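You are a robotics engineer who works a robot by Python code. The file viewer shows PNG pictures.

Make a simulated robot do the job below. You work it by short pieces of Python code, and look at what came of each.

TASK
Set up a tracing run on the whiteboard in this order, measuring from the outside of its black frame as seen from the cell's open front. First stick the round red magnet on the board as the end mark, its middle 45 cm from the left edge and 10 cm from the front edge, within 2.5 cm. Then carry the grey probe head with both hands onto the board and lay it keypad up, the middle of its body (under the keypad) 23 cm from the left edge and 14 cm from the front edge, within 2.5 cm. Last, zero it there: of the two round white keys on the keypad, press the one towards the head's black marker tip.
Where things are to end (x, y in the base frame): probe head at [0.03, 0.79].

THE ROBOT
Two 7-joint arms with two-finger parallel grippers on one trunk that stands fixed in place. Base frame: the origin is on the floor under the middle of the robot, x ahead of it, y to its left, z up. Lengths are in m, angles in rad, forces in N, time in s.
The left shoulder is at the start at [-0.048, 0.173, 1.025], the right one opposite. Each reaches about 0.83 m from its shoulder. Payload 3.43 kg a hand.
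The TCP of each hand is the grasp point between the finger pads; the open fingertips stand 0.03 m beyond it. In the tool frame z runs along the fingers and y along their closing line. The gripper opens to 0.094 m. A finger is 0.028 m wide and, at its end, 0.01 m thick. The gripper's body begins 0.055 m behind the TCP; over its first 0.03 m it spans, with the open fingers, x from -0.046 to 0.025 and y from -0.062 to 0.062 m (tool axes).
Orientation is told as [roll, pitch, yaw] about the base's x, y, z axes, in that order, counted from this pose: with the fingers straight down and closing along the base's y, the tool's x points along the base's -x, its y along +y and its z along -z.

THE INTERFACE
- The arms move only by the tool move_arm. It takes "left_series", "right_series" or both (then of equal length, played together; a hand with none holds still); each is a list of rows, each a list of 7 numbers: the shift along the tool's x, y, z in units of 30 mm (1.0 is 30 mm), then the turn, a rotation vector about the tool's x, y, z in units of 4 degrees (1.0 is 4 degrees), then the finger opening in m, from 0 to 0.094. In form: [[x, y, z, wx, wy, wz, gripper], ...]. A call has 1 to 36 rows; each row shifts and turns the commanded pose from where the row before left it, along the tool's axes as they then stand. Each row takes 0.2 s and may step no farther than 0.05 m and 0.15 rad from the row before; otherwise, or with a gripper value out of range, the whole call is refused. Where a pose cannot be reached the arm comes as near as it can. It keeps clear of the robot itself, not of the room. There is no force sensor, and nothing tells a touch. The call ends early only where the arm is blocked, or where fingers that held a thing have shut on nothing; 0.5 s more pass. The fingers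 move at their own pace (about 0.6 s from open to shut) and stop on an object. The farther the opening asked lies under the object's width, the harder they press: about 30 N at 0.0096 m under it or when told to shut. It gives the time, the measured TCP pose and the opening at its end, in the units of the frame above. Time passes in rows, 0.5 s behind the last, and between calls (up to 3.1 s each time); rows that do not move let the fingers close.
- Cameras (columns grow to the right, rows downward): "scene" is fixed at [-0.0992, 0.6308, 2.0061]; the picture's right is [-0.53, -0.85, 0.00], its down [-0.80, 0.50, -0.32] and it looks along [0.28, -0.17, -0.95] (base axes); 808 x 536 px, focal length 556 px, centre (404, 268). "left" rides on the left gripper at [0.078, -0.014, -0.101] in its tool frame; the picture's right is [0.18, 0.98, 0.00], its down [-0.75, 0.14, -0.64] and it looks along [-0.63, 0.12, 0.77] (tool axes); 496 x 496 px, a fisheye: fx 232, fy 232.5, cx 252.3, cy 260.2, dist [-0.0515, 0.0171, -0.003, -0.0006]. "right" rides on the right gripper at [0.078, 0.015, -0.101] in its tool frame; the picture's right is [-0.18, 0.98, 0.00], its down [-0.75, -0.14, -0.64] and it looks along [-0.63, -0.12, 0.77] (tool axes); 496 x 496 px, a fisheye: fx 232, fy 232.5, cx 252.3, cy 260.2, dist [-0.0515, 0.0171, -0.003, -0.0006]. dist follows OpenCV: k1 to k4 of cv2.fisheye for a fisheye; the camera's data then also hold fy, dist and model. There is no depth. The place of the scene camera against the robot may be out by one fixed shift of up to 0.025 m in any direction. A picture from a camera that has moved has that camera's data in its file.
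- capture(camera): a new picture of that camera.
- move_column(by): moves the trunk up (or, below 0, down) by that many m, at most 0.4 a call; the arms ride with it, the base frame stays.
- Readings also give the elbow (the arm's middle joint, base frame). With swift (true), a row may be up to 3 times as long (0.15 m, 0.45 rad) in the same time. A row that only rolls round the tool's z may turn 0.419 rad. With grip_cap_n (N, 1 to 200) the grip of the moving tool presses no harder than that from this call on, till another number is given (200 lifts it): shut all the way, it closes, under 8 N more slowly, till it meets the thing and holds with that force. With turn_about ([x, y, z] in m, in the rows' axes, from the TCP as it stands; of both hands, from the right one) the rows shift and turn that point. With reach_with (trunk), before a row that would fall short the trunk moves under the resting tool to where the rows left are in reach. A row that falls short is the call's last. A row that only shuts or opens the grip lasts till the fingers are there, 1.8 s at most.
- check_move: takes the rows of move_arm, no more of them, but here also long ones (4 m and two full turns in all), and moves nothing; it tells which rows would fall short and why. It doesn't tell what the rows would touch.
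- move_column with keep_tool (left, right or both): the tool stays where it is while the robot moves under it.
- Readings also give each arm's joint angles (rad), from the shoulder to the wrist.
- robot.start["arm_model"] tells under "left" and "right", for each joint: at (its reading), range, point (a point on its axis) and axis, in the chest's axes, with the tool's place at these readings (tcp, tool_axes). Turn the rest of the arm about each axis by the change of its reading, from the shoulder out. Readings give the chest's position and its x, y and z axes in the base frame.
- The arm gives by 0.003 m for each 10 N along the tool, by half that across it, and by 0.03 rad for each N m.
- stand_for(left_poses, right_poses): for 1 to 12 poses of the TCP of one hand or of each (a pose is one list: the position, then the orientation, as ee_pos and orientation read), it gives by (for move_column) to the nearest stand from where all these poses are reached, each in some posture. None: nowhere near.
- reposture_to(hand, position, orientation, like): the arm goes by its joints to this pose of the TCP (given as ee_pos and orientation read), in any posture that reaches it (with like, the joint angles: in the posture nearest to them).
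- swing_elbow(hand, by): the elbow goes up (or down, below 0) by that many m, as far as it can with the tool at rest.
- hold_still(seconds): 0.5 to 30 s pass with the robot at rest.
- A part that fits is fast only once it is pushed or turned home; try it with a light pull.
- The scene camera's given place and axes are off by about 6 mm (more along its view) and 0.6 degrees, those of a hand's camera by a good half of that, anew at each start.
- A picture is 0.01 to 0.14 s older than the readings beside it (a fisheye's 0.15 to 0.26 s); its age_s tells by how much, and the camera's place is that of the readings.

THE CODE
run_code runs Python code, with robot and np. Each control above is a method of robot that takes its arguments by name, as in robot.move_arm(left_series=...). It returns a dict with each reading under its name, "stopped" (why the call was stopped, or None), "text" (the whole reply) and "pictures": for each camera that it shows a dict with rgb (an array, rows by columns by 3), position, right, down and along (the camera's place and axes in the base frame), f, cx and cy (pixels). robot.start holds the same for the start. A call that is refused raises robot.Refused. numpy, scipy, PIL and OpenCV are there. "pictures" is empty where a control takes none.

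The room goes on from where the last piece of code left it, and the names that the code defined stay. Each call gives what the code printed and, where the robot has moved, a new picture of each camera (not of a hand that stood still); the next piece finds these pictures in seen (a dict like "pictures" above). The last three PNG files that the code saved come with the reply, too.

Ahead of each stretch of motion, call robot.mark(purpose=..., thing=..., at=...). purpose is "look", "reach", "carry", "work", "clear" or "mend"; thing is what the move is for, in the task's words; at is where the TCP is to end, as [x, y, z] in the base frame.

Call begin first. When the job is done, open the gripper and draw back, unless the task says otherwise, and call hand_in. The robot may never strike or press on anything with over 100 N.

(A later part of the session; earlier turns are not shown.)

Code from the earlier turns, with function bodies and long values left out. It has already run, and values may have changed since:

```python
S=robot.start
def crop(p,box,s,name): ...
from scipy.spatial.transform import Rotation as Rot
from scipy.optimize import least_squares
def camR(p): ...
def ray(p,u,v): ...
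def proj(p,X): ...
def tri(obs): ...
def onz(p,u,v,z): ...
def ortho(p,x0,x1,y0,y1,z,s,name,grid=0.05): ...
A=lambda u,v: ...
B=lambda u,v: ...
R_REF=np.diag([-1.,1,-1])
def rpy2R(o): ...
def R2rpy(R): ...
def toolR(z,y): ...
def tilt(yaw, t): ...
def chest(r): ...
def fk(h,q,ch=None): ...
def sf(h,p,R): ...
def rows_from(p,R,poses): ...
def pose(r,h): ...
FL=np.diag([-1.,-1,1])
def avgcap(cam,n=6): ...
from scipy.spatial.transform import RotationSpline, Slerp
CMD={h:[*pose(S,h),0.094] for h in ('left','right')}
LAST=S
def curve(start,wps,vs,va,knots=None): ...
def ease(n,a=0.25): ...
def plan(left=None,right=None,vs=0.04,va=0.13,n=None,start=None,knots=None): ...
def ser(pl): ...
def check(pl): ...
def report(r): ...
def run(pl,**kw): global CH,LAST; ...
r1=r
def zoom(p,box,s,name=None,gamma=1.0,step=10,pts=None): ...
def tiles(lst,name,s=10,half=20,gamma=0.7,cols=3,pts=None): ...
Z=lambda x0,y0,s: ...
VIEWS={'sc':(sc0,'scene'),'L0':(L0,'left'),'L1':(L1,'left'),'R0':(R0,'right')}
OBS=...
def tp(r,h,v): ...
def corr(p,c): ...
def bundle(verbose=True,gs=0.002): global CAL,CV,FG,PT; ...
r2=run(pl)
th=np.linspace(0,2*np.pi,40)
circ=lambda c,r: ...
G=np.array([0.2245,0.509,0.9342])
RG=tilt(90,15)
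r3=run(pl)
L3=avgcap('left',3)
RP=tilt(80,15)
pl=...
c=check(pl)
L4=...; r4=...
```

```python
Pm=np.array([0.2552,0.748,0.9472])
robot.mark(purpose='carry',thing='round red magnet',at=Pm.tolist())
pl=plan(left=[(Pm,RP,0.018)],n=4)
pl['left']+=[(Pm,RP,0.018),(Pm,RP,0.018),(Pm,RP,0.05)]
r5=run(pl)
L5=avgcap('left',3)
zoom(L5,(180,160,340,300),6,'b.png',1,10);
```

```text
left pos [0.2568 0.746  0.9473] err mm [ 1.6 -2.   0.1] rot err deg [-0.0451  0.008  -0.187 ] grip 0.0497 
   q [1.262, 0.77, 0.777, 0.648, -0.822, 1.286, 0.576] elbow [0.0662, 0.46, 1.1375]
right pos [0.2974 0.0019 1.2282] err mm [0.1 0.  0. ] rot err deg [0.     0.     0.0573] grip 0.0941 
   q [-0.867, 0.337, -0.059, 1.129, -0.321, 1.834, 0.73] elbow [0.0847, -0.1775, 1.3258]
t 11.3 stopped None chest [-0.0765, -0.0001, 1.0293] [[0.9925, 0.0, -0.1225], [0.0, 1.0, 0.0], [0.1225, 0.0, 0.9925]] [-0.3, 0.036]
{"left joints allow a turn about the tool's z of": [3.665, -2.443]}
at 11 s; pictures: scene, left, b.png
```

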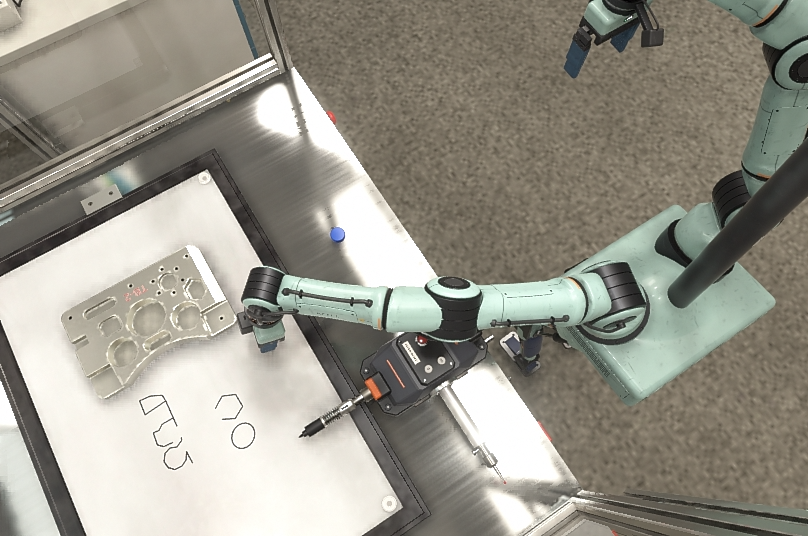

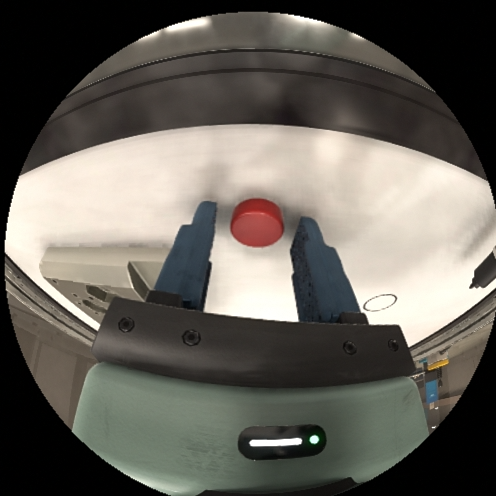

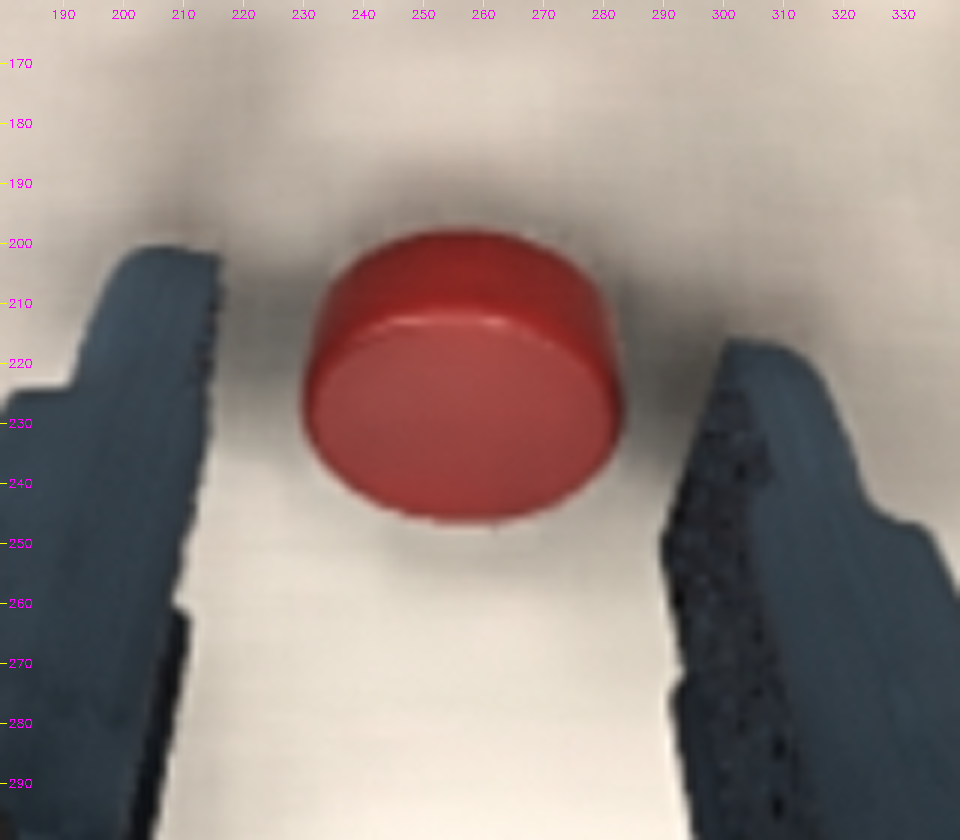

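```python
C0=np.array([0.0443,0.5113,0.900])
Rz=lambda a:Rot.from_euler('z',a,degrees=True).as_matrix()
Rx=lambda a:Rot.from_euler('x',a,degrees=True).as_matrix()
Ry=lambda a:Rot.from_euler('y',a,degrees=True).as_matrix()
def RRf(hd,t): return tilt(hd,t)@FL
def tcpF(F,R): return np.array(F)-0.03*R[:,2]
RLg=Rx(12)@R_REF
def chk(Lp,Rp):
    kw={}
    if Lp: kw['left_series']=rows_from(*CMD['left'][:2],Lp)
    if Rp: kw['right_series']=rows_from(*CMD['right'][:2],Rp)
    return robot.check_move(**kw)['text'].replace('; with reach_with the robot looks for a place from which the rows are in reach','')
Lg=C0+[-0.088,0,0.048]-0.012*RLg[:,2]
Lpre=[([0.24,0.73,1.06],tilt(70,15),.06),(Lg+[0.05,0.03,0.14],RLg,.06),(Lg,RLg,.06)]
for roll in (90,-90):
  for hd,t in [(90,50),(90,55),(90,60),(90,70),(95,60),(95,70),(100,60),(100,70),(100,80),(105,70),(105,80),(110,80)]:
    RR=RRf(hd,t);F=C0+[0,-0.102,0.052]
    Rm=tilt(70,40)@Rz(roll)
    Rp=[([0.27,0.2,1.12],Rm,.09),(tcpF(F,RR)+[0.01,-0.01,0.06],RR,.09),(tcpF(F,RR),RR,.09)]
    print(roll,hd,t,chk(Lpre,Rp).replace('\n',' | '))
```

```text
90 90 50 every row is in reach
90 90 55 every row is in reach
90 90 60 every row is in reach
90 90 70 right hand would fall short: row 3 (row 3: the arm would meet the other arm; short by 0.015 m and 0.0 rad; the last pose is in reach with the trunk moved by -0.25 m)
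90 95 60 every row is in reach
90 95 70 every row is in reach
90 100 60 every row is in reach
90 100 70 every row is in reach
90 100 80 every row is in reach
90 105 70 every row is in reach
90 105 80 every row is in reach
90 110 80 every row is in reach
-90 90 50 every row is in reach
-90 90 55 every row is in reach
-90 90 60 every row is in reach
-90 90 70 right hand would fall short: row 3 (row 3: the arm would meet the other arm; short by 0.022 m and 0.0 rad; the last pose is in reach with the trunk moved by -0.25 m)
-90 95 60 every row is in reach
-90 95 70 every row is in reach
-90 100 60 every row is in reach
-90 100 70 every row is in reach
-90 100 80 every row is in reach
-90 105 70 every row is in reach
-90 105 80 every row is in reach
-90 110 80 every row is in reach
at 11 s; pictures: scene
```

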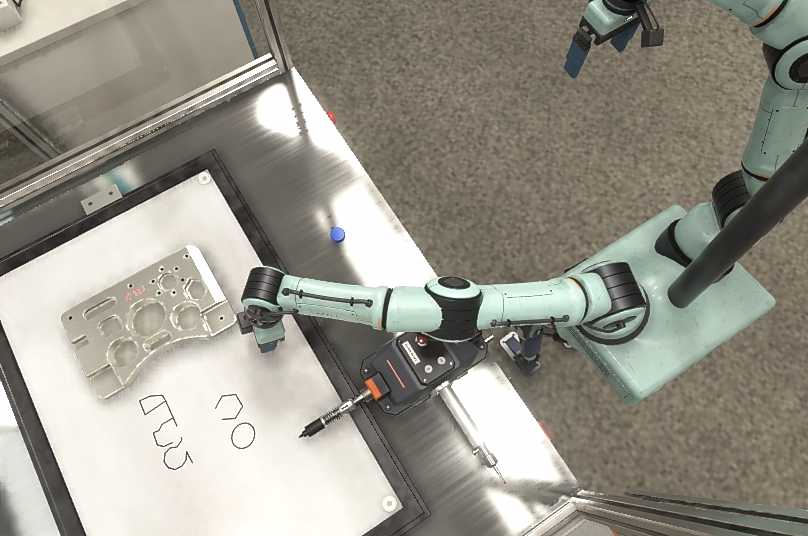

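```python
import re
def maxreach(roll,hd0,t0,hd,t,x=0.035,z=0.966,ys=np.arange(0.644,0.70,0.004)):
    RR=RRf(hd0,t0);F=C0+[0,-0.102,0.052]
    Rm=tilt(70,40)@Rz(roll)
    Rp=[([0.27,0.2,1.12],Rm,.09),(tcpF(F,RR)+[0.01,-0.01,0.06],RR,.09),(tcpF(F,RR),RR,.09)];Lp=list(Lpre)
    R2=RRf(hd,t)
    for F2,RR2 in [(F+[0,0.01,0.04],RR),([x,0.58,z+0.025],R2)]+[([x,y,z],R2) for y in ys]:
        Rp.append((tcpF(F2,RR2),RR2,.04));Lp.append((Lg+(np.array(F2)-F),RLg,.03))
    s=chk(Lp,Rp)
    m=re.search(r'right hand would fall short: row (\d+)',s)
    return (round(ys[int(m.group(1))-6],3) if m and int(m.group(1))>=6 else None),s[s.find('('):][:90]
for roll in (90,-90):
  for hd,t in [(90,55),(90,60),(90,65),(90,70),(90,75),(90,80),(90,85),(84,65),(84,75),(84,85)]:
    print(roll,hd,t,maxreach(roll,90 if t<=60 else 100,min(t,80),hd,t))
```

```text
90 90 55 (np.float64(0.644), '(row 6: the arm would meet the other arm; short by 0.021 m and 0.0 rad; no clear posture r')
90 90 60 (np.float64(0.644), '(row 6: the arm would meet the other arm; short by 0.009 m and 0.0 rad; no clear posture r')
90 90 65 (np.float64(0.644), '(row 6: the arm would meet the other arm; short by 0.007 m and 0.0 rad; no clear posture r')
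90 90 70 (np.float64(0.668), '(row 12: the arm is stretched; short by 0.003 m and 0.0 rad; no clear posture reaches the ')
90 90 75 (np.float64(0.652), '(row 8: the arm would meet the other arm; short by 0.003 m and 0.0 rad; no clear posture r')
90 90 80 (np.float64(0.66), '(row 10: the arm would meet the other arm; short by 0.004 m and 0.0 rad; no clear posture ')
90 90 85 (np.float64(0.664), '(row 11: the arm would meet the other arm; short by 0.003 m and 0.0 rad; no clear posture ')
90 84 65 (np.float64(0.644), '(row 6: the arm would meet the other arm; short by 0.013 m and 0.0 rad; no clear posture r')
90 84 75 (np.float64(0.652), '(row 8: the arm would meet the other arm; short by 0.007 m and 0.0 rad; no clear posture r')
90 84 85 (np.float64(0.66), '(row 10: the arm would meet the other arm; short by 0.004 m and 0.0 rad; no clear posture ')
-90 90 55 (np.float64(0.644), '(row 6: the arm is stretched; short by 0.021 m and 0.0 rad; no clear posture reaches the l')
-90 90 60 (np.float64(0.644), '(row 6: the arm would meet the other arm; short by 0.009 m and 0.0 rad; no clear posture r')
-90 90 65 (np.float64(0.648), '(row 7: the arm would meet the other arm; short by 0.003 m and 0.0 rad; no clear posture r')
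-90 90 70 (np.float64(0.648), '(row 7: the arm would meet the other arm; short by 0.003 m and 0.0 rad; no clear posture r')
-90 90 75 (np.float64(0.644), '(row 6: the arm would meet the other arm; short by 0.012 m and 0.0 rad; no clear posture r')
-90 90 80 (np.float64(0.644), '(row 6: the arm would meet the other arm; short by 0.019 m and 0.0 rad; no clear posture r')
-90 90 85 (np.float64(0.644), '(row 6: the arm would meet the other arm; short by 0.021 m and 0.0 rad; no clear posture r')
-90 84 65 (None, "(row 5: the arm would meet the robot's body; short by 0.059 m and 0.105 rad; no clear post")
-90 84 75 (None, "(row 5: the arm would meet the robot's body; short by 0.045 m and 0.087 rad; no clear post")
-90 84 85 (None, '(row 6: the arm would meet the other arm; short by 0.05 m and 0.0 rad; another posture of ')
at 11 s; pictures: scene
```

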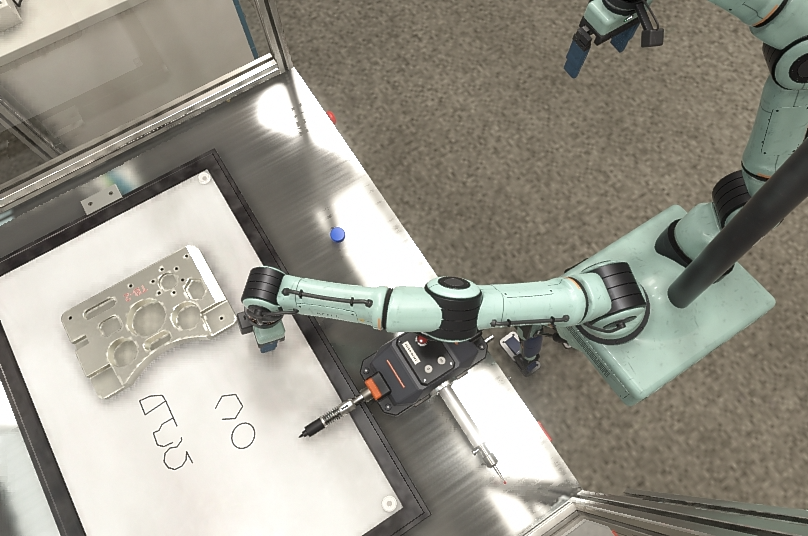

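```python
RLh=Rx(12)@tilt(0,10)
def grasps(C,psi,t=83,o=0.011,mis=0):
    H=Rz(psi)
    L=(C+H@(np.array([-0.0855,0,0.048])+0.003*RLh[:,2]),H@RLh)
    RR=H@RRf(90+mis,t);F=C+H@[0,-0.122+o,0.0535]
    return L,(tcpF(F,RR),RR)
def pre(psi,t,mis=0,roll=90):
    (lp0,lR0),_=grasps(C0,0,t);(lp,lR),(rp,rR)=grasps(C0,psi,t,mis=mis)
    Lp=[([0.24,0.73,1.06],tilt(70,15),.06),(lp0+[0.0,0.0,0.14],lR0,.06),(lp0,lR0,.06),(lp,lR,.02),(lp,lR,.02)]
    Rp=[([0.29,0.1,1.18],tilt(35,20)@Rz(roll/2),.09),([0.27,0.2,1.12],tilt(70,40)@Rz(roll),.09),(rp+[0.02,-0.01,0.06],rR,.07),(rp+[0.02,-0.01,0.06],rR,.07),(rp,rR,.07)]
    return Lp,Rp
for t in (80,84,88):
    for psi,mis in [(0,0),(0,4),(0,6),(0,8),(0,10),(3,0),(5,0),(7,0),(9,0)]:
        print(t,psi,mis,chk(*pre(psi,t,mis)).replace('\n',' | ')[:170])
def final(psi0,t,psi,x=0.035,ys=np.arange(0.755,0.795,0.003),roll=90):
    Lp,Rp=pre(psi0,t,roll=roll);n0=len(Lp)+3
    for C,ps in [(C0+[0,0.005,0.04],psi0),([0.04,0.65,0.94],(psi0+psi)/2),([x,0.74,0.935],psi)]+[([x,y,0.92],psi) for y in ys]:
        l,r_=grasps(np.array(C),ps,t);Lp.append((*l,.02));Rp.append((*r_,.04))
    s=chk(Lp,Rp)
    m=re.search(r'right hand would fall short: row (\d+)',s)
    return (float(round(ys[int(m.group(1))-n0-1],3)) if m and int(m.group(1))>n0 else None),s[:5],s[s.find('('):][:80]
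for t in (76,80,84,88):
    for psi in (0,4,8):
        print(t,psi,final(8,t,psi))
```

```text
80 0 0 right hand would fall short: row 5 (row 5: the arm would meet the other arm; short by 0.012 m and 0.0 rad; the last pose is in reach with the trunk moved by -0.25 m)
80 0 4 every row is in reach
80 0 6 every row is in reach
80 0 8 every row is in reach
80 0 10 every row is in reach
80 3 0 every row is in reach
80 5 0 every row is in reach
80 7 0 every row is in reach
80 9 0 every row is in reach
84 0 0 every row is in reach
84 0 4 every row is in reach
84 0 6 every row is in reach
84 0 8 every row is in reach
84 0 10 every row is in reach
84 3 0 every row is in reach
84 5 0 every row is in reach
84 7 0 every row is in reach
84 9 0 every row is in reach
88 0 0 right hand would fall short: row 5 (row 5: the arm would meet the other arm; short by 0.004 m and 0.0 rad; the last pose is in reach with the trunk moved by -0.25 m)
88 0 4 every row is in reach
88 0 6 every row is in reach
88 0 8 every row is in reach
88 0 10 every row is in reach
88 3 0 every row is in reach
88 5 0 every row is in reach
88 7 0 every row is in reach
88 9 0 every row is in reach
76 0 (0.77, 'right', '(row 14: the arm would meet the other arm; short by 0.003 m and 0.0 rad; no clea')
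76 4 (0.77, 'right', '(row 14: the arm would meet the other arm; short by 0.005 m and 0.0 rad; no clea')
76 8 (0.77, 'right', '(row 14: the arm would meet the other arm; short by 0.006 m and 0.0 rad; no clea')
80 0 (0.791, 'right', '(row 21: the arm is stretched; short by 0.005 m and 0.0 rad; no clear posture re')
80 4 (0.779, 'right', '(row 17: the arm would meet the other arm; short by 0.003 m and 0.0 rad; no clea')
80 8 (0.779, 'right', '(row 17: the arm is stretched; short by 0.003 m and 0.0 rad; no clear posture re')
84 0 (0.779, 'right', '(row 17: the arm would meet the other arm; short by 0.004 m and 0.0 rad; no clea')
84 4 (0.779, 'right', '(row 17: the arm would meet the other arm; short by 0.004 m and 0.0 rad; no clea')
84 8 (0.773, 'right', '(row 15: the arm would meet the other arm; short by 0.003 m and 0.0 rad; no clea')
88 0 (0.776, 'right', '(row 16: the arm would meet the other arm; short by 0.005 m and 0.0 rad; no clea')
88 4 (0.776, 'right', '(row 16: the arm would meet the other arm; short by 0.005 m and 0.0 rad; no clea')
88 8 (0.773, 'right', '(row 15: the arm would meet the other arm; short by 0.004 m and 0.0 rad; no clea')
at 11 s; pictures: scene
```

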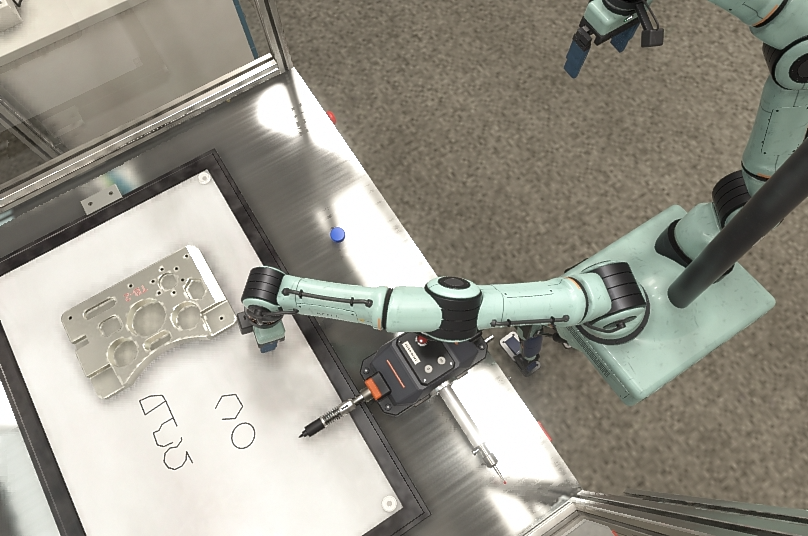

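```python
T=83;MIS=4
(lp,lR),(rp,rR)=grasps(C0,0,T,o=0.012,mis=MIS)
lpre=lp+np.array([-0.008,-0.008,0.075]);rpre=rp+np.array([0.012,-0.012,0.04])
pl=plan(left=[([0.25,0.738,1.0],RP,0.05),([0.12,0.62,1.11],Rx(10)@tilt(42,8),0.055),(lpre+[0.02,0.015,0.065],lR,0.06),(lpre,lR,0.06)],
        right=[([0.20,0.27,1.10],Slerp([0,1],Rot.from_matrix([CMD['right'][1],rR]))(0.65).as_matrix(),0.08),(rpre,rR,0.07)],vs=0.042,va=0.14)
print(len(pl['left']))
for a,b in zip(pl['left'],pl['right']): print(a[0],b[0])
def tail(psi,x=0.035,ys=(0.765,0.77,0.775,0.78,0.79)):
    Lp=[(lp,lR,.05)];Rp=[(rp,rR,.06)]
    for C,ps in [(C0+[0,0.005,0.04],0),([0.04,0.65,0.94],psi/2),([x,0.74,0.935],psi)]+[([x,y,0.92],psi) for y in ys]:
        l,r_=grasps(np.array(C),ps,T,o=0.012,mis=MIS);Lp.append((*l,.02));Rp.append((*r_,.04))
    return Lp,Rp
for psi in (0,-3,-6):
    Lp,Rp=tail(psi);print(psi,chk(pl['left']+Lp,pl['right']+Rp))
```

```text
19
[0.255  0.7469 0.9569] [0.2972 0.0103 1.226 ]
[0.2537 0.7443 0.9744] [0.2966 0.0254 1.2217]
[0.2507 0.7391 0.9966] [0.2947 0.0468 1.2151]
[0.243  0.7289 1.02  ] [0.2905 0.074  1.2059]
[0.2259 0.7113 1.0461] [0.2838 0.1035 1.1947]
[0.2023 0.6894 1.0703] [0.2751 0.1317 1.1826]
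[0.1753 0.6657 1.0903] [0.2648 0.1586 1.1698]
[0.1476 0.6423 1.1042] [0.2531 0.1841 1.1564]
[0.1221 0.6216 1.11  ] [0.2403 0.2084 1.1423]
[0.0977 0.6033 1.1095] [0.2265 0.2314 1.1278]
[0.0709 0.5847 1.1078] [0.2122 0.253  1.1128]
[0.0436 0.5666 1.1048] [0.1975 0.2733 1.0974]
[0.0175 0.5497 1.1004] [0.179  0.2923 1.0809]
[-0.0057  0.5346  1.0947] [0.1556 0.3101 1.0629]
[-0.0241  0.5222  1.0877] [0.1284 0.3266 1.0438]
[-0.0358  0.5137  1.0742] [0.1021 0.3402 1.0261]
[-0.0428  0.5085  1.0501] [0.0812 0.3499 1.0122]
[-0.0468  0.5054  1.0306] [0.0665 0.3563 1.0025]
[-0.0487  0.5039  1.0201] [0.0584 0.3596 0.9972]
0 right hand would fall short: row 28 (row 28: the arm is stretched; short by 0.008 m and 0.0 rad; no clear posture reaches the last pose from here)
-3 right hand would fall short: row 24, 25, 26, 27, 28 (row 24: the arm would meet the other arm; short by 0.016 m and 0.0 rad; no clear posture reaches the last pose from here)
-6 right hand would fall short: row 22, 23, 24, 25, 26, 27, 28 (row 22: the arm would meet the other arm; short by 0.028 m and 0.017 rad; no clear posture reaches the last pose from here)
at 11 s; pictures: scene
```

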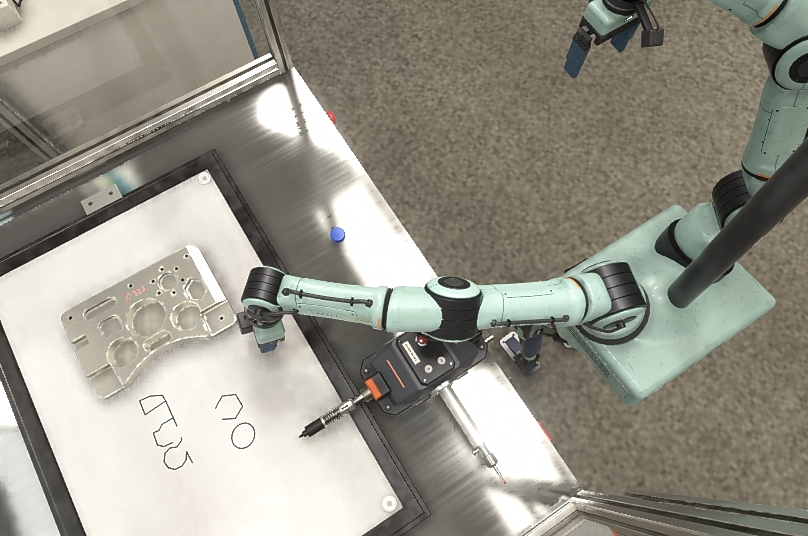

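```python
def jac(h,q):
    p,R,pts,ax=fk(h,q);return p,R,pts,np.vstack([np.cross(ax,p-pts).T,ax.T])
def track(h,q,poses,sub=6):
    q=np.array(q,float);out=[];p0,R0_=fk(h,q)[:2]
    for p1,R1,g in poses:
        sl=Slerp([0,1],Rot.from_matrix([R0_,R1]))
        for u in np.arange(1,sub+1)/sub:
            pt=p0+(np.array(p1)-p0)*u;Rt=sl(u).as_matrix()
            for it in range(3):
                p,R,pts,J=jac(h,q);e=np.r_[pt-p,Rot.from_matrix(Rt@R.T).as_rotvec()]
                q+=J.T@np.linalg.solve(J@J.T+1e-5*np.eye(6),e)
        p0,R0_=np.array(p1),R1;out.append(q.copy())
    return out
for a,b in [(S,r1),(r1,r2),(r2,r3),(r3,r4)]:
    print(track('left',a['left_joint angles'],[(*pose(b,'left'),0)],30)[-1],b['left_joint angles'])
def segd(a,b,c,d):
    u=np.linspace(0,1,40)[:,None];P=a+(b-a)*u;Q=c+(d-c)*u
    return np.linalg.norm(P[:,None]-Q[None],axis=2).min()
def clear(ql,qr):
    L=fk('left',ql);R_=fk('right',qr)
    l=[L[2][i] for i in (0,1,3,5)]+[L[0]];r=[R_[2][i] for i in (1,3,5)]+[R_[0]]
    return np.array([min(segd(l[i],l[i+1],r[j],r[j+1]) for j in range(3)) for i in range(4)])
Lp,Rp=tail(0,ys=(0.765,0.775))
QL=track('left',LAST['left_joint angles'],pl['left']+Lp,10);QR=track('right',LAST['right_joint angles'],pl['right']+Rp,10)
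for i in [5,10,14]+list(range(18,len(QL))):
    print(i,'R',np.round(QR[i],2),fk('right',QR[i])[2][3],'L',np.round(QL[i],2),fk('left',QL[i])[2][3],clear(QL[i],QR[i]))
```

```text
[ 1.4844 -0.3586  0.6689  1.7463 -0.0802  1.1855  0.7801] [1.48, -0.354, 0.67, 1.744, -0.086, 1.187, 0.789]
[ 1.6148 -0.0357  0.9055  1.935  -0.4967  0.7748  1.1416] [1.567, -0.03, 0.862, 1.929, -0.499, 0.78, 1.143]
[ 1.5335  0.0796  0.8754  1.9532 -0.682   0.7433  1.3107] [1.527, 0.075, 0.866, 1.953, -0.672, 0.74, 1.302]
[ 1.2392  0.7667  0.8008  0.5616 -0.8373  1.3664  0.5401] [1.237, 0.764, 0.789, 0.565, -0.827, 1.361, 0.539]
5 R [-0.84  0.5  -0.03  1.14  0.11  1.6   1.16] [ 0.1128 -0.1362  1.3056] L [ 1.64  0.37  0.97  1.05 -0.59  1.27  0.26] [0.0005 0.4018 1.2509] [0.3258 0.3376 0.3912 0.5182]
10 R [-0.8   0.5   0.08  1.62  0.61  0.91  1.29] [ 0.1159 -0.1364  1.3038] L [ 2.1  -0.31  0.53  1.69  0.43  1.12 -1.15] [0.0413 0.2348 1.3317] [0.2846 0.2299 0.2634 0.3538]
14 R [-0.6   0.69  0.5   2.04  1.97  0.38  0.17] [ 0.1636 -0.117   1.266 ] L [ 1.96 -0.4   0.11  1.97  0.53  1.14 -1.99] [0.0316 0.1991 1.3393] [0.2103 0.1837 0.2695 0.2519]
18 R [-0.94  0.87  0.31  2.18  2.74  0.89 -0.3 ] [ 0.1334 -0.0262  1.2516] L [ 1.93 -0.36  0.05  2.19  0.59  0.94 -2.2 ] [0.0227 0.2104 1.3403] [0.1181 0.1165 0.2576 0.1812]
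19 R [-0.96  1.01  0.28  2.14  2.75  0.97 -0.34] [0.1364 0.0073 1.2231] L [ 1.87 -0.21  0.1   2.29  0.7   0.67 -2.3 ] [0.0049 0.2553 1.3352] [0.1121 0.1158 0.2432 0.1637]
20 R [-0.98  0.91  0.31  2.13  2.79  0.88 -0.31] [ 0.1258 -0.0123  1.248 ] L [ 1.9  -0.28  0.1   2.21  0.62  0.81 -2.21] [0.0133 0.2352 1.3383] [0.1072 0.1059 0.2425 0.1637]
21 R [-1.12  1.19  0.33  1.56  2.81  0.6  -0.28] [0.1006 0.0636 1.1908] L [ 1.88  0.09  0.18  1.69  0.46  0.89 -1.97] [-0.0257  0.3399  1.3032] [0.1394 0.1144 0.2405 0.1637]
22 R [-1.2   1.47  0.39  0.99  2.7   0.32 -0.21] [0.0693 0.1153 1.1169] L [ 1.81  0.37  0.17  1.22  0.33  1.04 -1.82] [-0.0498  0.4096  1.2478] [0.1292 0.1094 0.234  0.1637]
23 R [-1.21  1.63  0.52  0.73  2.52  0.2  -0.16] [0.0562 0.1307 1.071 ] L [ 1.78  0.48  0.16  1.08  0.3   1.08 -1.79] [-0.055   0.4315  1.2218] [0.1077 0.1028 0.2323 0.1637]
24 R [-1.21  1.72  0.68  0.58  2.34  0.1  -0.13] [0.0475 0.1361 1.0473] L [ 1.77  0.52  0.16  1.    0.29  1.11 -1.78] [-0.0567  0.4394  1.2109] [0.096  0.0955 0.2301 0.1637]
at 11 s; pictures: none, as the robot has not moved
```

```python
def ik_sw(h,q,p,R,sw):
    # swivel: 0 = elbow up, +90 = elbow toward +x
    def res(q):
        p1,R1,pts,ax=fk(h,q)
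        return np.r_[p1-p,0.3*Rot.from_matrix(R@R1.T).as_rotvec(),0.1*np.radians(swv(pts)-sw)]
    return least_squares(res,q).x
def swv(pts):
    s,e,w=pts[1],pts[3],pts[5];n=(w-s)/np.linalg.norm(w-s);u=np.array([0,0,1.])-n*n[2];u/=np.linalg.norm(u);v=np.cross(n,u)
    return np.degrees(np.arctan2((e-s)@v,(e-s)@u))
print([round(swv(fk('right',q)[2])) for q in QR])
q=QR[18]
QS={}
for sw in (30,40,50,60,70,80,90):
    q=ik_sw('right',q,rpre,rR,sw);QS[sw]=q
    Q=track('right',q,Rp,10)
    print(sw,np.round(q,2),fk('right',q)[2][3],'end',np.round(Q[-1],2),round(swv(fk('right',Q[-1])[2])),np.round([clear(a,b).min() for a,b in zip(QL[19:],Q)],3))
q0=np.array(LAST['right_joint angles'])
for u in np.linspace(0,1,11):
    qq=q0+(QS[60]-q0)*u;p,R,pts,_=fk('right',qq);print(round(u,1),p,p+0.03*R[:,2],clear(QL[18],qq))
```

```text
[26, 25, 25, 24, 24, 23, 23, 23, 22, 22, 23, 24, 26, 32, 35, 30, 28, 28, 28, 28, 28, 29, 34, 42, 52]
30 [-0.89  0.89  0.36  2.18  2.75  0.87 -0.34] [ 0.1422 -0.0295  1.2465] end [-1.2   1.73  0.71  0.58  2.38  0.09 -0.21] 54 [0.112 0.106 0.117 0.112 0.105 0.096]
40 [-0.72  0.95  0.55  2.18  2.81  0.82 -0.54] [ 0.1766 -0.0422  1.2208] end [-1.18  1.75  0.81  0.58  2.58  0.07 -0.52] 60 [0.112 0.106 0.125 0.12  0.11  0.099]
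50 [-0.58  1.04  0.72  2.18  2.89  0.77 -0.75] [ 0.2064 -0.0533  1.189 ] end [-1.17  1.76  0.87  0.58  2.78  0.06 -0.77] 64 [0.112 0.106 0.132 0.126 0.114 0.1  ]
60 [-0.46  1.15  0.86  2.18  2.99  0.74 -0.98] [ 0.2304 -0.0624  1.1523] end [-1.16  1.77  0.92  0.58  2.97  0.06 -1.02] 67 [0.112 0.106 0.137 0.131 0.116 0.101]
70 [-0.37  1.27  0.99  2.18  3.09  0.72 -1.22] [ 0.2481 -0.0692  1.1116] end [-1.15  1.78  0.97  0.58  3.16  0.06 -1.25] 70 [0.112 0.106 0.141 0.135 0.118 0.102]
80 [-0.29  1.39  1.1   2.18  3.2   0.72 -1.46] [ 0.2589 -0.0736  1.0683] end [-1.14  1.79  1.01  0.58  3.35  0.06 -1.49] 73 [0.112 0.106 0.144 0.139 0.12  0.102]
90 [-0.23  1.53  1.19  2.18  3.31  0.74 -1.7 ] [ 0.2624 -0.0753  1.0236] end [-1.13  1.81  1.06  0.58  3.54  0.07 -1.74] 76 [0.112 0.106 0.146 0.142 0.122 0.103]
0.0 [0.2982 0.0023 1.2279] [0.2982 0.0023 1.1979] [0.3258 0.3405 0.3405 0.5982]
0.1 [0.2463 0.09   1.1854] [0.2377 0.0955 1.1572] [0.3258 0.2739 0.2915 0.4987]
0.2 [0.1844 0.1599 1.1665] [0.1671 0.1694 1.1439] [0.271  0.1985 0.2418 0.4062]
0.3 [0.1303 0.2141 1.1699] [0.1066 0.2265 1.1563] [0.232  0.1432 0.1987 0.3298]
0.4 [0.0968 0.2574 1.1859] [0.071  0.2724 1.1827] [0.231  0.1226 0.1605 0.2744]
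0.5 [0.0877 0.2943 1.1997] [0.0644 0.3121 1.2059] [0.251  0.1353 0.1417 0.2407]
0.6 [0.0971 0.3269 1.1973] [0.0798 0.348  1.2096] [0.2541 0.1647 0.1507 0.226 ]
0.7 [0.1117 0.3538 1.1708] [0.1017 0.3786 1.1845] [0.2291 0.1848 0.1797 0.2216]
0.8 [0.1165 0.3713 1.1212] [0.1125 0.3991 1.1316] [0.1917 0.176  0.2147 0.2143]
0.9 [0.1    0.3744 1.0584] [0.099  0.4042 1.0623] [0.1537 0.148  0.248  0.1973]
1.0 [0.0584 0.3596 0.9972] [0.0563 0.3893 0.9935] [0.1181 0.1165 0.278  0.1812]
at 11 s; pictures: none, as the robot has not moved
```

```python
for sw in (55,70):
    qf=QS[sw].copy();qf[4]-=np.pi;qf[5]*=-1;qf[6]+=np.pi
    print(sw,qf,fk('right',qf)[0])
    for u in np.linspace(0,1,11):
        qq=q0+(qf-q0)*u;p,R,pts,_=fk('right',qq);print(round(u,1),p,p+0.03*R[:,2],clear(QL[18],qq))
    print(np.round(track('right',qf,Rp,10),2))
```

```text
Traceback (most recent call last):
  File "code26", line 3, in <module>
    qf=QS[sw].copy();qf[4]-=np.pi;qf[5]*=-1;qf[6]+=np.pi
       ~~^^^^
KeyError: 55
at 11 s; pictures: none, as the robot has not moved
```

```python
for sw in (60,70):
    qf=QS[sw].copy();qf[4]-=np.pi;qf[5]*=-1;qf[6]+=np.pi
    print(sw,qf,fk('right',qf)[0])
    for u in np.linspace(0,1,11):
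        qq=q0+(qf-q0)*u;p,R,pts,_=fk('right',qq);print(round(u,1),p,p+0.03*R[:,2],clear(QL[18],qq))
    print(np.round(track('right',qf,Rp,10),2))
```

```text
60 [-0.4613  1.1463  0.8634  2.1767 -0.1542 -0.7383  2.1587] [0.0585 0.3596 0.9972]
0.0 [0.2982 0.0023 1.2279] [0.2982 0.0023 1.1979] [0.3258 0.3405 0.3405 0.5982]
0.1 [0.3134 0.0714 1.1742] [0.3147 0.0742 1.1444] [0.3258 0.3125 0.3125 0.5583]
0.2 [0.3129 0.1373 1.1203] [0.3144 0.1435 1.091 ] [0.3258 0.292  0.292  0.5133]
0.3 [0.2976 0.1977 1.0697] [0.2984 0.2077 1.0415] [0.3258 0.2777 0.2801 0.4622]
0.4 [0.2697 0.2505 1.0262] [0.2692 0.2644 0.9997] [0.3243 0.2646 0.276  0.407 ]
0.5 [0.2327 0.2942 0.9927] [0.2306 0.312  0.9686] [0.2959 0.2505 0.2781 0.352 ]
0.6 [0.1908 0.3281 0.9711] [0.1872 0.3494 0.9503] [0.2629 0.2333 0.2843 0.3011]
0.7 [0.1485 0.3515 0.9621] [0.1439 0.3759 0.9452] [0.2266 0.2102 0.2926 0.2559]
0.8 [0.1102 0.3644 0.965 ] [0.1054 0.3913 0.9525] [0.1889 0.18   0.3017 0.2185]
0.9 [0.0794 0.3671 0.9777] [0.0753 0.3957 0.9697] [0.1519 0.1478 0.303  0.1922]
1.0 [0.0585 0.3596 0.9972] [0.0564 0.3893 0.9935] [0.1181 0.1165 0.278  0.1812]
[[-0.5   1.27  0.81  2.14 -0.22 -0.81  2.14]
 [-0.52  1.17  0.86  2.13 -0.12 -0.75  2.15]
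 [-0.8   1.38  0.82  1.56 -0.07 -0.51  2.13]
 [-1.03  1.59  0.82  0.99 -0.08 -0.26  2.13]
 [-1.1   1.72  0.88  0.73 -0.15 -0.14  2.13]
 [-1.16  1.77  0.92  0.58 -0.17 -0.06  2.13]]
70 [-0.3654  1.2657  0.9883  2.1767 -0.0479 -0.7222  1.9208] [0.0585 0.3596 0.9972]
0.0 [0.2982 0.0023 1.2279] [0.2982 0.0023 1.1979] [0.3258 0.3405 0.3405 0.5982]
0.1 [0.3116 0.0756 1.1694] [0.3122 0.0784 1.1395] [0.3258 0.3117 0.3117 0.5542]
0.2 [0.3074 0.1442 1.1103] [0.3076 0.1505 1.0809] [0.3258 0.2927 0.2927 0.5046]
0.3 [0.2873 0.2058 1.0555] [0.2861 0.2159 1.0273] [0.3258 0.28   0.2841 0.4491]
0.4 [0.2545 0.2584 1.0096] [0.2514 0.2725 0.9833] [0.3125 0.2685 0.284  0.3902]
0.5 [0.2136 0.3012 0.9761] [0.2086 0.3191 0.9525] [0.2853 0.2554 0.2898 0.3344]
0.6 [0.1699 0.3336 0.9567] [0.1634 0.3549 0.9367] [0.2541 0.2375 0.2987 0.2843]
0.7 [0.1287 0.3554 0.9515] [0.1216 0.3799 0.9357] [0.2197 0.2106 0.3085 0.2413]
0.8 [0.0945 0.367  0.9587] [0.0878 0.3939 0.9472] [0.1839 0.1789 0.3172 0.2074]
0.9 [0.0705 0.3683 0.9753] [0.0655 0.397  0.968 ] [0.1491 0.1465 0.3005 0.186 ]
1.0 [0.0585 0.3596 0.9972] [0.0564 0.3893 0.9935] [0.1181 0.1165 0.278  0.1812]
[[-0.39  1.39  0.93  2.14 -0.14 -0.78  1.91]
 [-0.43  1.29  0.98  2.13 -0.03 -0.74  1.91]
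 [-0.73  1.47  0.94  1.56  0.02 -0.51  1.89]
 [-0.99  1.64  0.93  0.99  0.05 -0.25  1.89]
 [-1.09  1.74  0.96  0.73  0.01 -0.13  1.89]
 [-1.15  1.78  0.97  0.58  0.02 -0.06  1.89]]
at 11 s; pictures: none, as the robot has not moved
```

```python
pl=plan(left=[([0.25,0.738,1.0],RP,0.05),([0.12,0.62,1.095],Rx(10)@tilt(42,8),0.055),(lpre+[0.02,0.015,0.06],Rz(8)@lR,0.06),(lpre,lR,0.06)],vs=0.042,va=0.14)
c=check(pl);print(len(pl['left']),c)
if 'every row' in c:
    robot.mark(purpose='reach',thing='grey probe head',at=lp.tolist())
    r6=run(pl)
    L6=avgcap('left');sc6=avgcap('scene')
    c6=corr(L6,CAL['left'])
    zoom(c6,(0,0,496,400),3,'a.png',0.8,20,[PT[n] for n in PT]);
    zoom(c6,(150,140,370,330),6,'b.png',0.7,10);
```

```text
17 every row is in reach
left pos [-0.0486  0.5032  1.0193] err mm [ 0.0791 -0.7143 -0.8101] rot err deg [ 0.197   0.0888 -0.1591] grip 0.0595 
   q [1.635, -0.374, -0.154, 2.194, 0.464, 0.881, -2.073] elbow [-0.0075, 0.1999, 1.3434]
right pos [0.2973 0.002  1.2283] err mm [0.  0.1 0.1] rot err deg [0.     0.     0.0573] grip 0.0941 
   q [-0.869, 0.339, -0.059, 1.122, -0.323, 1.838, 0.728] elbow [0.081, -0.1732, 1.3237]
t 15.2 stopped None chest [-0.077, 0.0, 1.0285] [[0.9924, 0.0, -0.1234], [0.0, 1.0, -0.0001], [0.1234, 0.0001, 0.9924]] [-0.3, 0.036]
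{"left joints allow a turn about the tool's z of": [2.618, -5.236]}
at 15 s; pictures: scene, left, a.png, b.png
```

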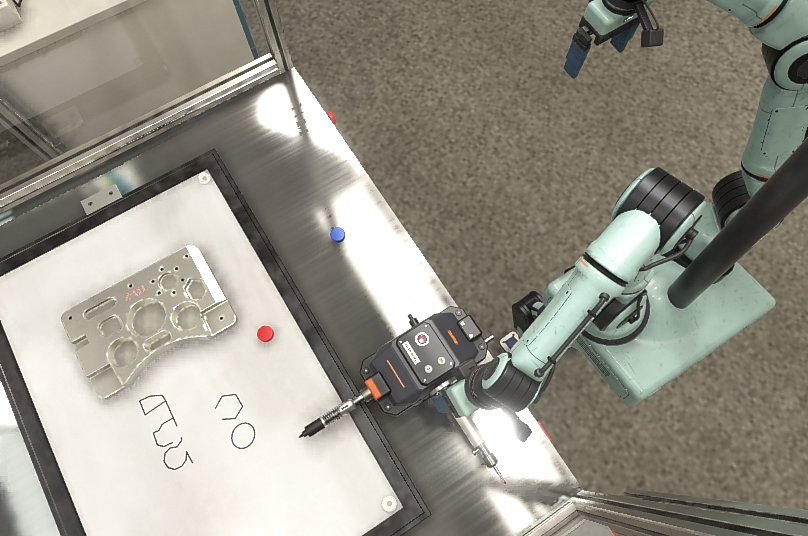

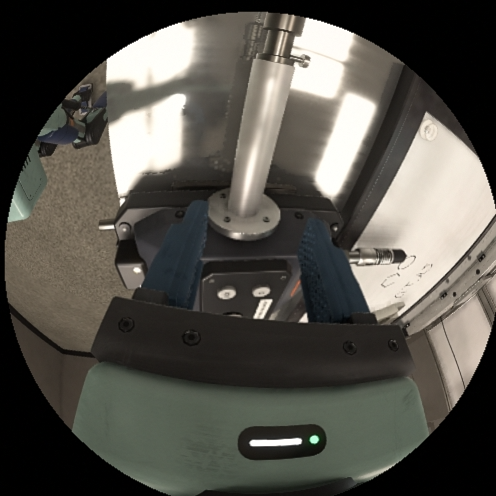

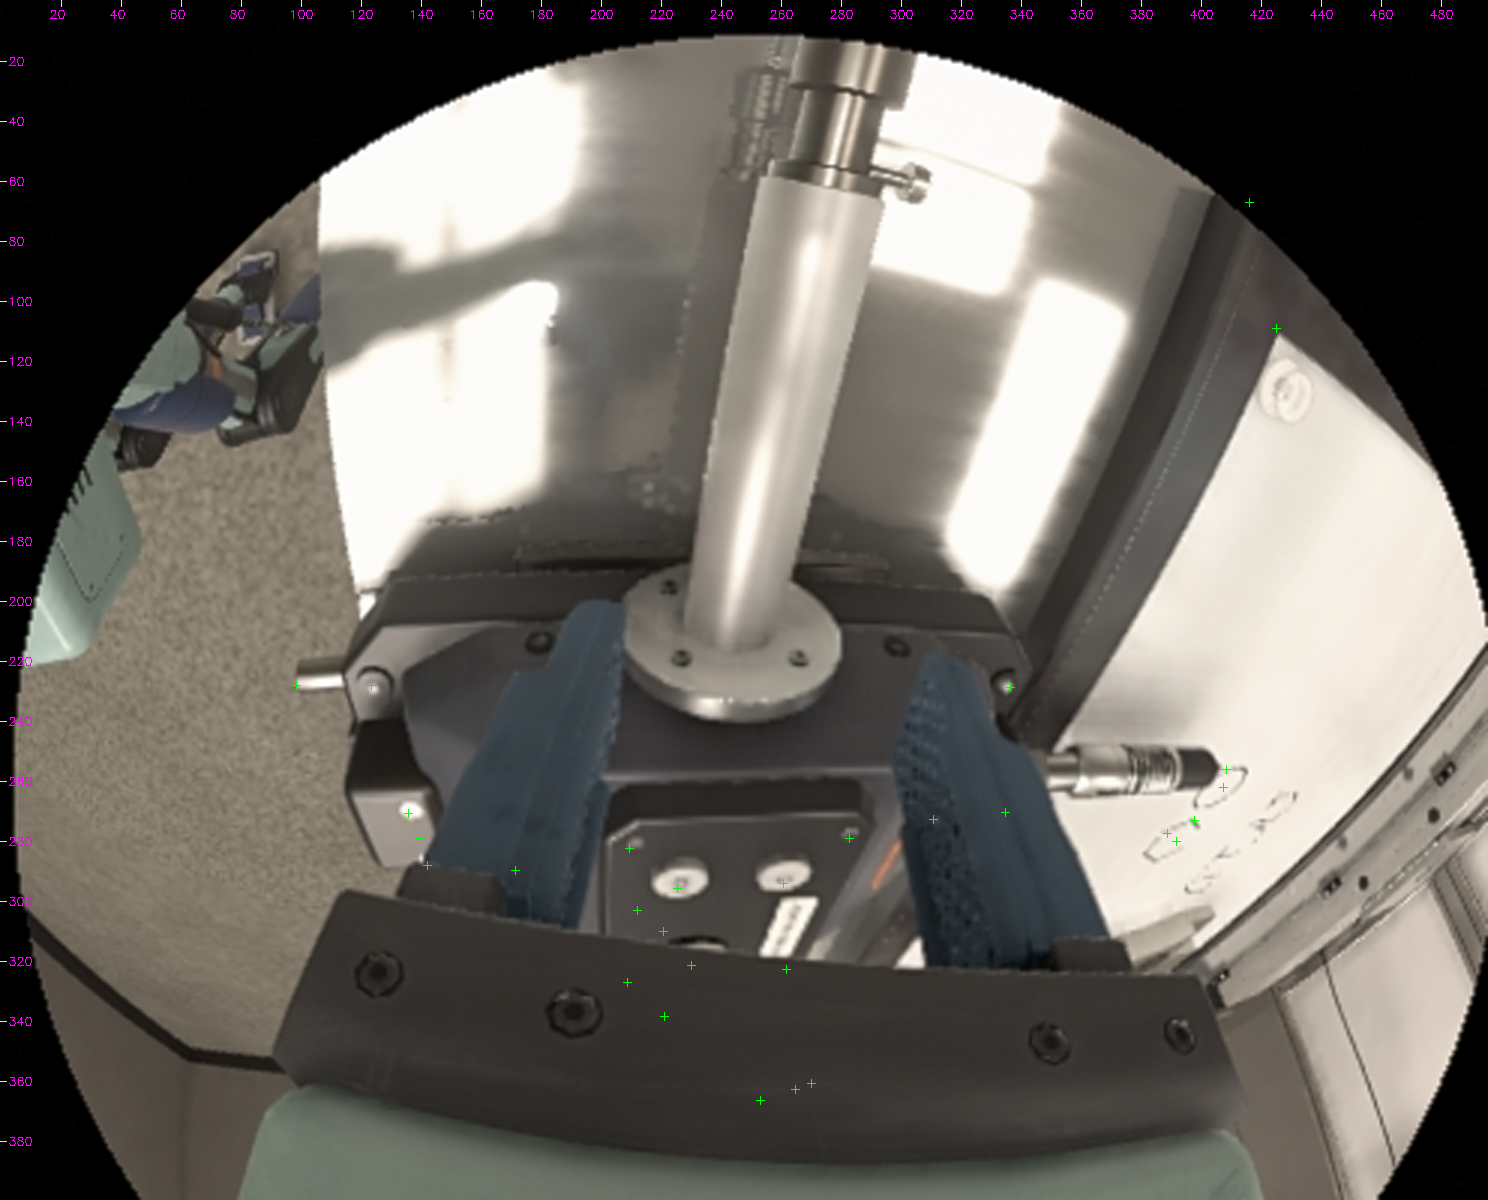

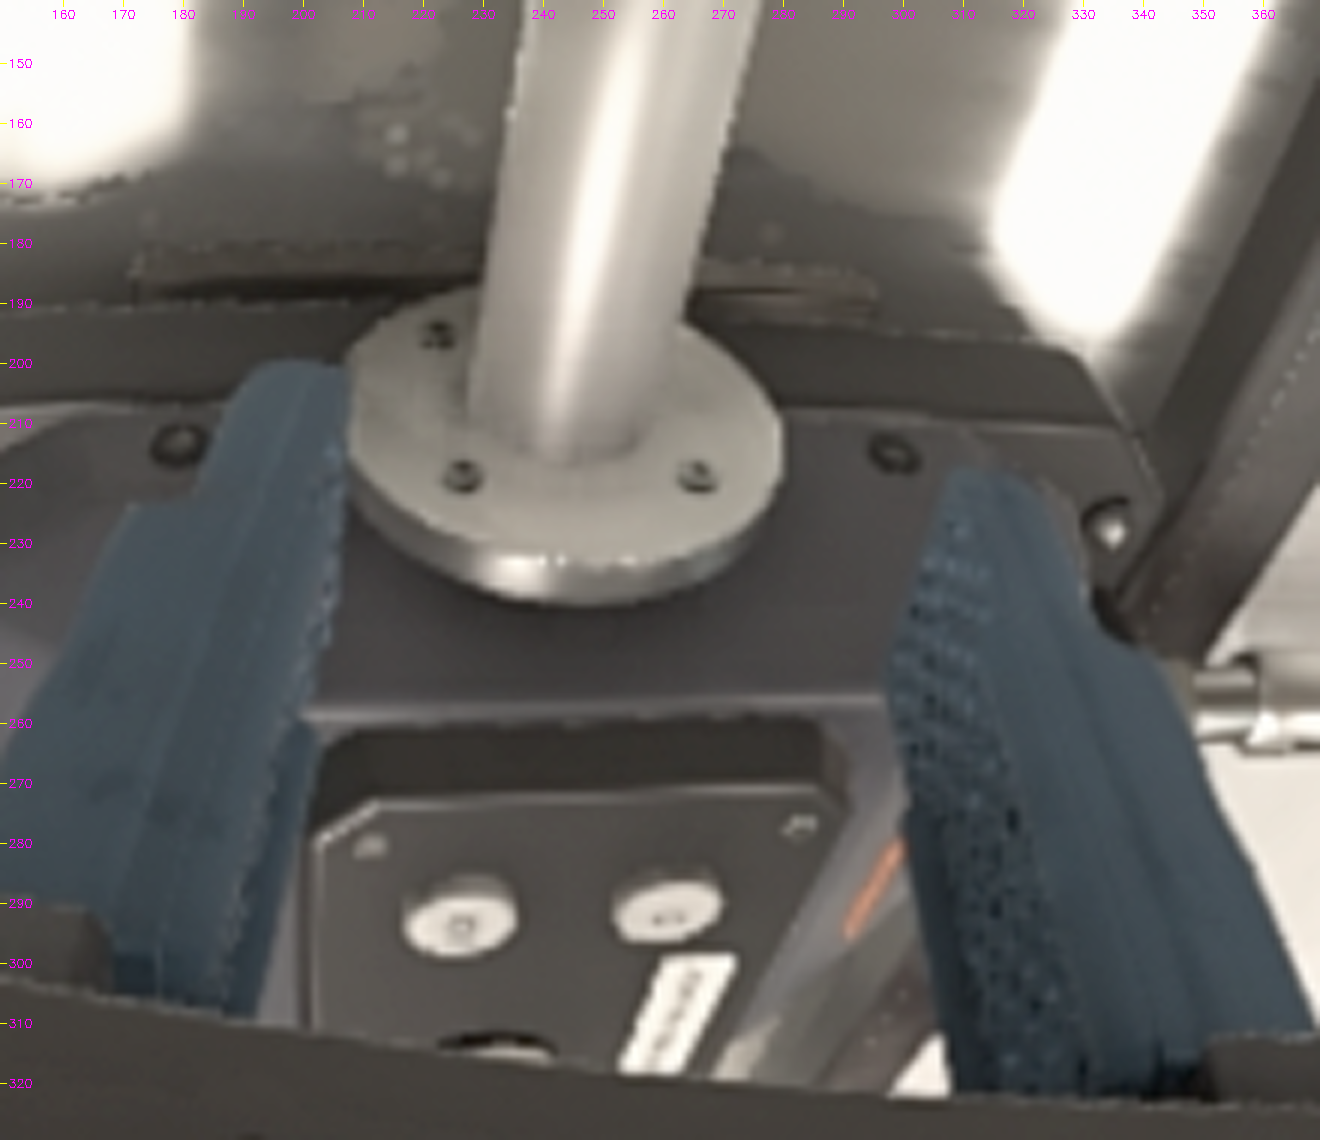

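```python
a6=Z(150,140,6);b6=Z(0,0,3)
VIEWS['L6']=(L6,'left')
for n,uv in dict(k1=a6(668,911),k2=a6(461,926),ks2=a6(370,848),ks4=a6(799,828),f4=a6(1110,526),f2=b6(373,687),s2=b6(411,810),wFL=b6(1279,334),circle=b6(1220,787),pin=b6(295,677)).items(): OBS[n]['L6']=uv
bundle(False)
print('magnet',onz(CV['sc'],264.8,333.2,0.9245))
for n in ('ks1','ks2','ks3','ks4','f1','f2','f3','f4','k2','s2'): print(n,PT[n])
Cm=np.mean([PT[n] for n in ('ks1','ks2','ks3','ks4','f1','f2','f3','f4')],0);print(Cm)
cx=lambda x,r,z=0.048:C0+np.stack([x+0*th,r*np.cos(th),z+r*np.sin(th)],1)
def box(lo,hi,C=C0,H=np.eye(3)):
    x0,y0,z0=lo;x1,y1,z1=hi
    P=np.array([[x0,y0,z0],[x1,y0,z0],[x1,y1,z0],[x0,y1,z0],[x0,y0,z0],[x0,y0,z1],[x1,y0,z1],[x1,y0,z0],[x1,y0,z1],[x1,y1,z1],[x1,y1,z0],[x1,y1,z1],[x0,y1,z1],[x0,y1,z0],[x0,y1,z1],[x0,y0,z1]])
    return C+P@H.T
zoom(CV['L6'],(90,140,330,320),6,'b.png',0.7,10,[cx(-0.066,0.03),cx(-0.066,0.0125),box([-.023,-.122,.035],[.023,-.09,.065])]);
rmid=np.array([0.08,0.335,1.04])
qf=ik_sw('right',qf,rmid,rR,62);print(qf)
for u in np.linspace(0,1,11):
    qq=q0+(qf-q0)*u;p,R,pts,_=fk('right',qq);print(round(u,1),p,p+0.03*R[:,2],clear(LAST['left_joint angles'],qq))
```

```text
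{'scene': array([-0.0142,  0.0015, -0.0002,  0.0029,  0.0021,  0.0058]), 'left': array([-0.0004, -0.0024,  0.0072,  0.0019, -0.0054,  0.0073]), 'right': array([ 0.0016,  0.0016,  0.002 , -0.0024, -0.003 ,  0.0113])} fg [-0.0006  0.0011 -0.0001] 58.62808489534362 sd first pt [0.0003 0.0008 0.0012]
red [0.2226 0.5126 0.9112] {'sc': [0.0, -0.1], 'L0': [-0.0, -0.0], 'L1': [0.8, 0.5], 'L2': [-0.1, -0.1]}
k1 [0.016  0.5235 1.0033] {'sc': [0.1, 0.2], 'L0': [0.1, -0.2], 'L1': [-0.0, -0.2], 'L2': [-0.1, -0.2], 'L6': [0.1, 0.4]}
s1 [0.0582 0.4165 0.9664] {'sc': [0.0, -0.1], 'L0': [0.1, -0.2], 'L1': [-0.1, 0.0]}
ball [-0.219   0.5115  0.948 ] {'sc': [0.2, -0.0], 'L1': [-0.4, 0.1]}
circle [0.1071 0.8763 0.9143] {'sc': [0.0, -0.1], 'L0': [0.0, 0.3], 'L4': [0.0, -0.1], 'L6': [0.4, -0.1]}
FR [0.6933 0.6516 0.9186] {'sc': [-0.0, -0.2], 'L1': [0.1, -0.1], 'R0': [0.2, -0.2]}
FL [-0.1949  0.6511  0.9185] {'sc': [-0.0, -0.0], 'L1': [0.0, -0.0]}
[[-0.1, -0.2], [-0.1, 0.3], [-0.3, -0.1], [0.3, -0.3], [-0.0, 0.1], [-0.1, 0.4], [0.1, -0.2], [-0.0, -0.3], [0.1, 0.5], [0.1, 0.3], [-0.0, -0.5], [-0.0, -0.4], [-0.1, -0.1], [0.2, 0.0], [0.0, 0.4], [0.4, -0.1], [0.5, -0.0], [0.1, 0.1]]
magnet [0.2554 0.7496 0.9245]
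ks1 [0.0854 0.4832 0.9993]
ks2 [0.0032 0.4836 0.9992]
ks3 [0.0853 0.5397 0.9994]
ks4 [0.0033 0.5394 0.9995]
f1 [0.0842 0.4043 0.9373]
f2 [0.0046 0.4047 0.9381]
f3 [0.0842 0.619  0.9386]
f4 [0.0042 0.6188 0.9379]
k2 [0.0161 0.4956 1.0033]
s2 [0.0298 0.4168 0.9665]
[0.0443 0.5116 0.9687]
[-0.3255  1.0429  1.002   2.2236 -0.0464 -0.6218  2.0884]
0.0 [0.2979 0.0024 1.2268] [0.2978 0.0024 1.1968] [0.3258 0.3468 0.3494 0.5956]
0.1 [0.3095 0.0683 1.1752] [0.3102 0.0713 1.1453] [0.3258 0.3289 0.3289 0.5555]
0.2 [0.3062 0.1308 1.1244] [0.3067 0.1373 1.0951] [0.3258 0.3139 0.3142 0.5104]
0.3 [0.2892 0.1877 1.0782] [0.2888 0.1981 1.0501] [0.3258 0.3011 0.3053 0.4602]
0.4 [0.2614 0.2373 1.0402] [0.2595 0.2515 1.0138] [0.3155 0.2882 0.3015 0.4069]
0.5 [0.2264 0.2781 1.0127] [0.2229 0.2962 0.989 ] [0.2904 0.2729 0.3014 0.3539]
0.6 [0.1883 0.3096 0.9974] [0.1835 0.3311 0.977 ] [0.262  0.2493 0.3035 0.3052]
0.7 [0.1514 0.3311 0.9941] [0.1459 0.3556 0.9777] [0.2312 0.2202 0.306  0.2635]
0.8 [0.1194 0.3425 1.0018] [0.114  0.3694 0.9896] [0.1993 0.1898 0.3079 0.2316]
0.9 [0.095  0.3438 1.0181] [0.0907 0.3725 1.0103] [0.1687 0.1598 0.2844 0.213 ]
1.0 [0.08  0.335 1.04 ] [0.0779 0.3647 1.0363] [0.1422 0.1327 0.2606 0.2089]
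at 15 s; pictures: b.png
```

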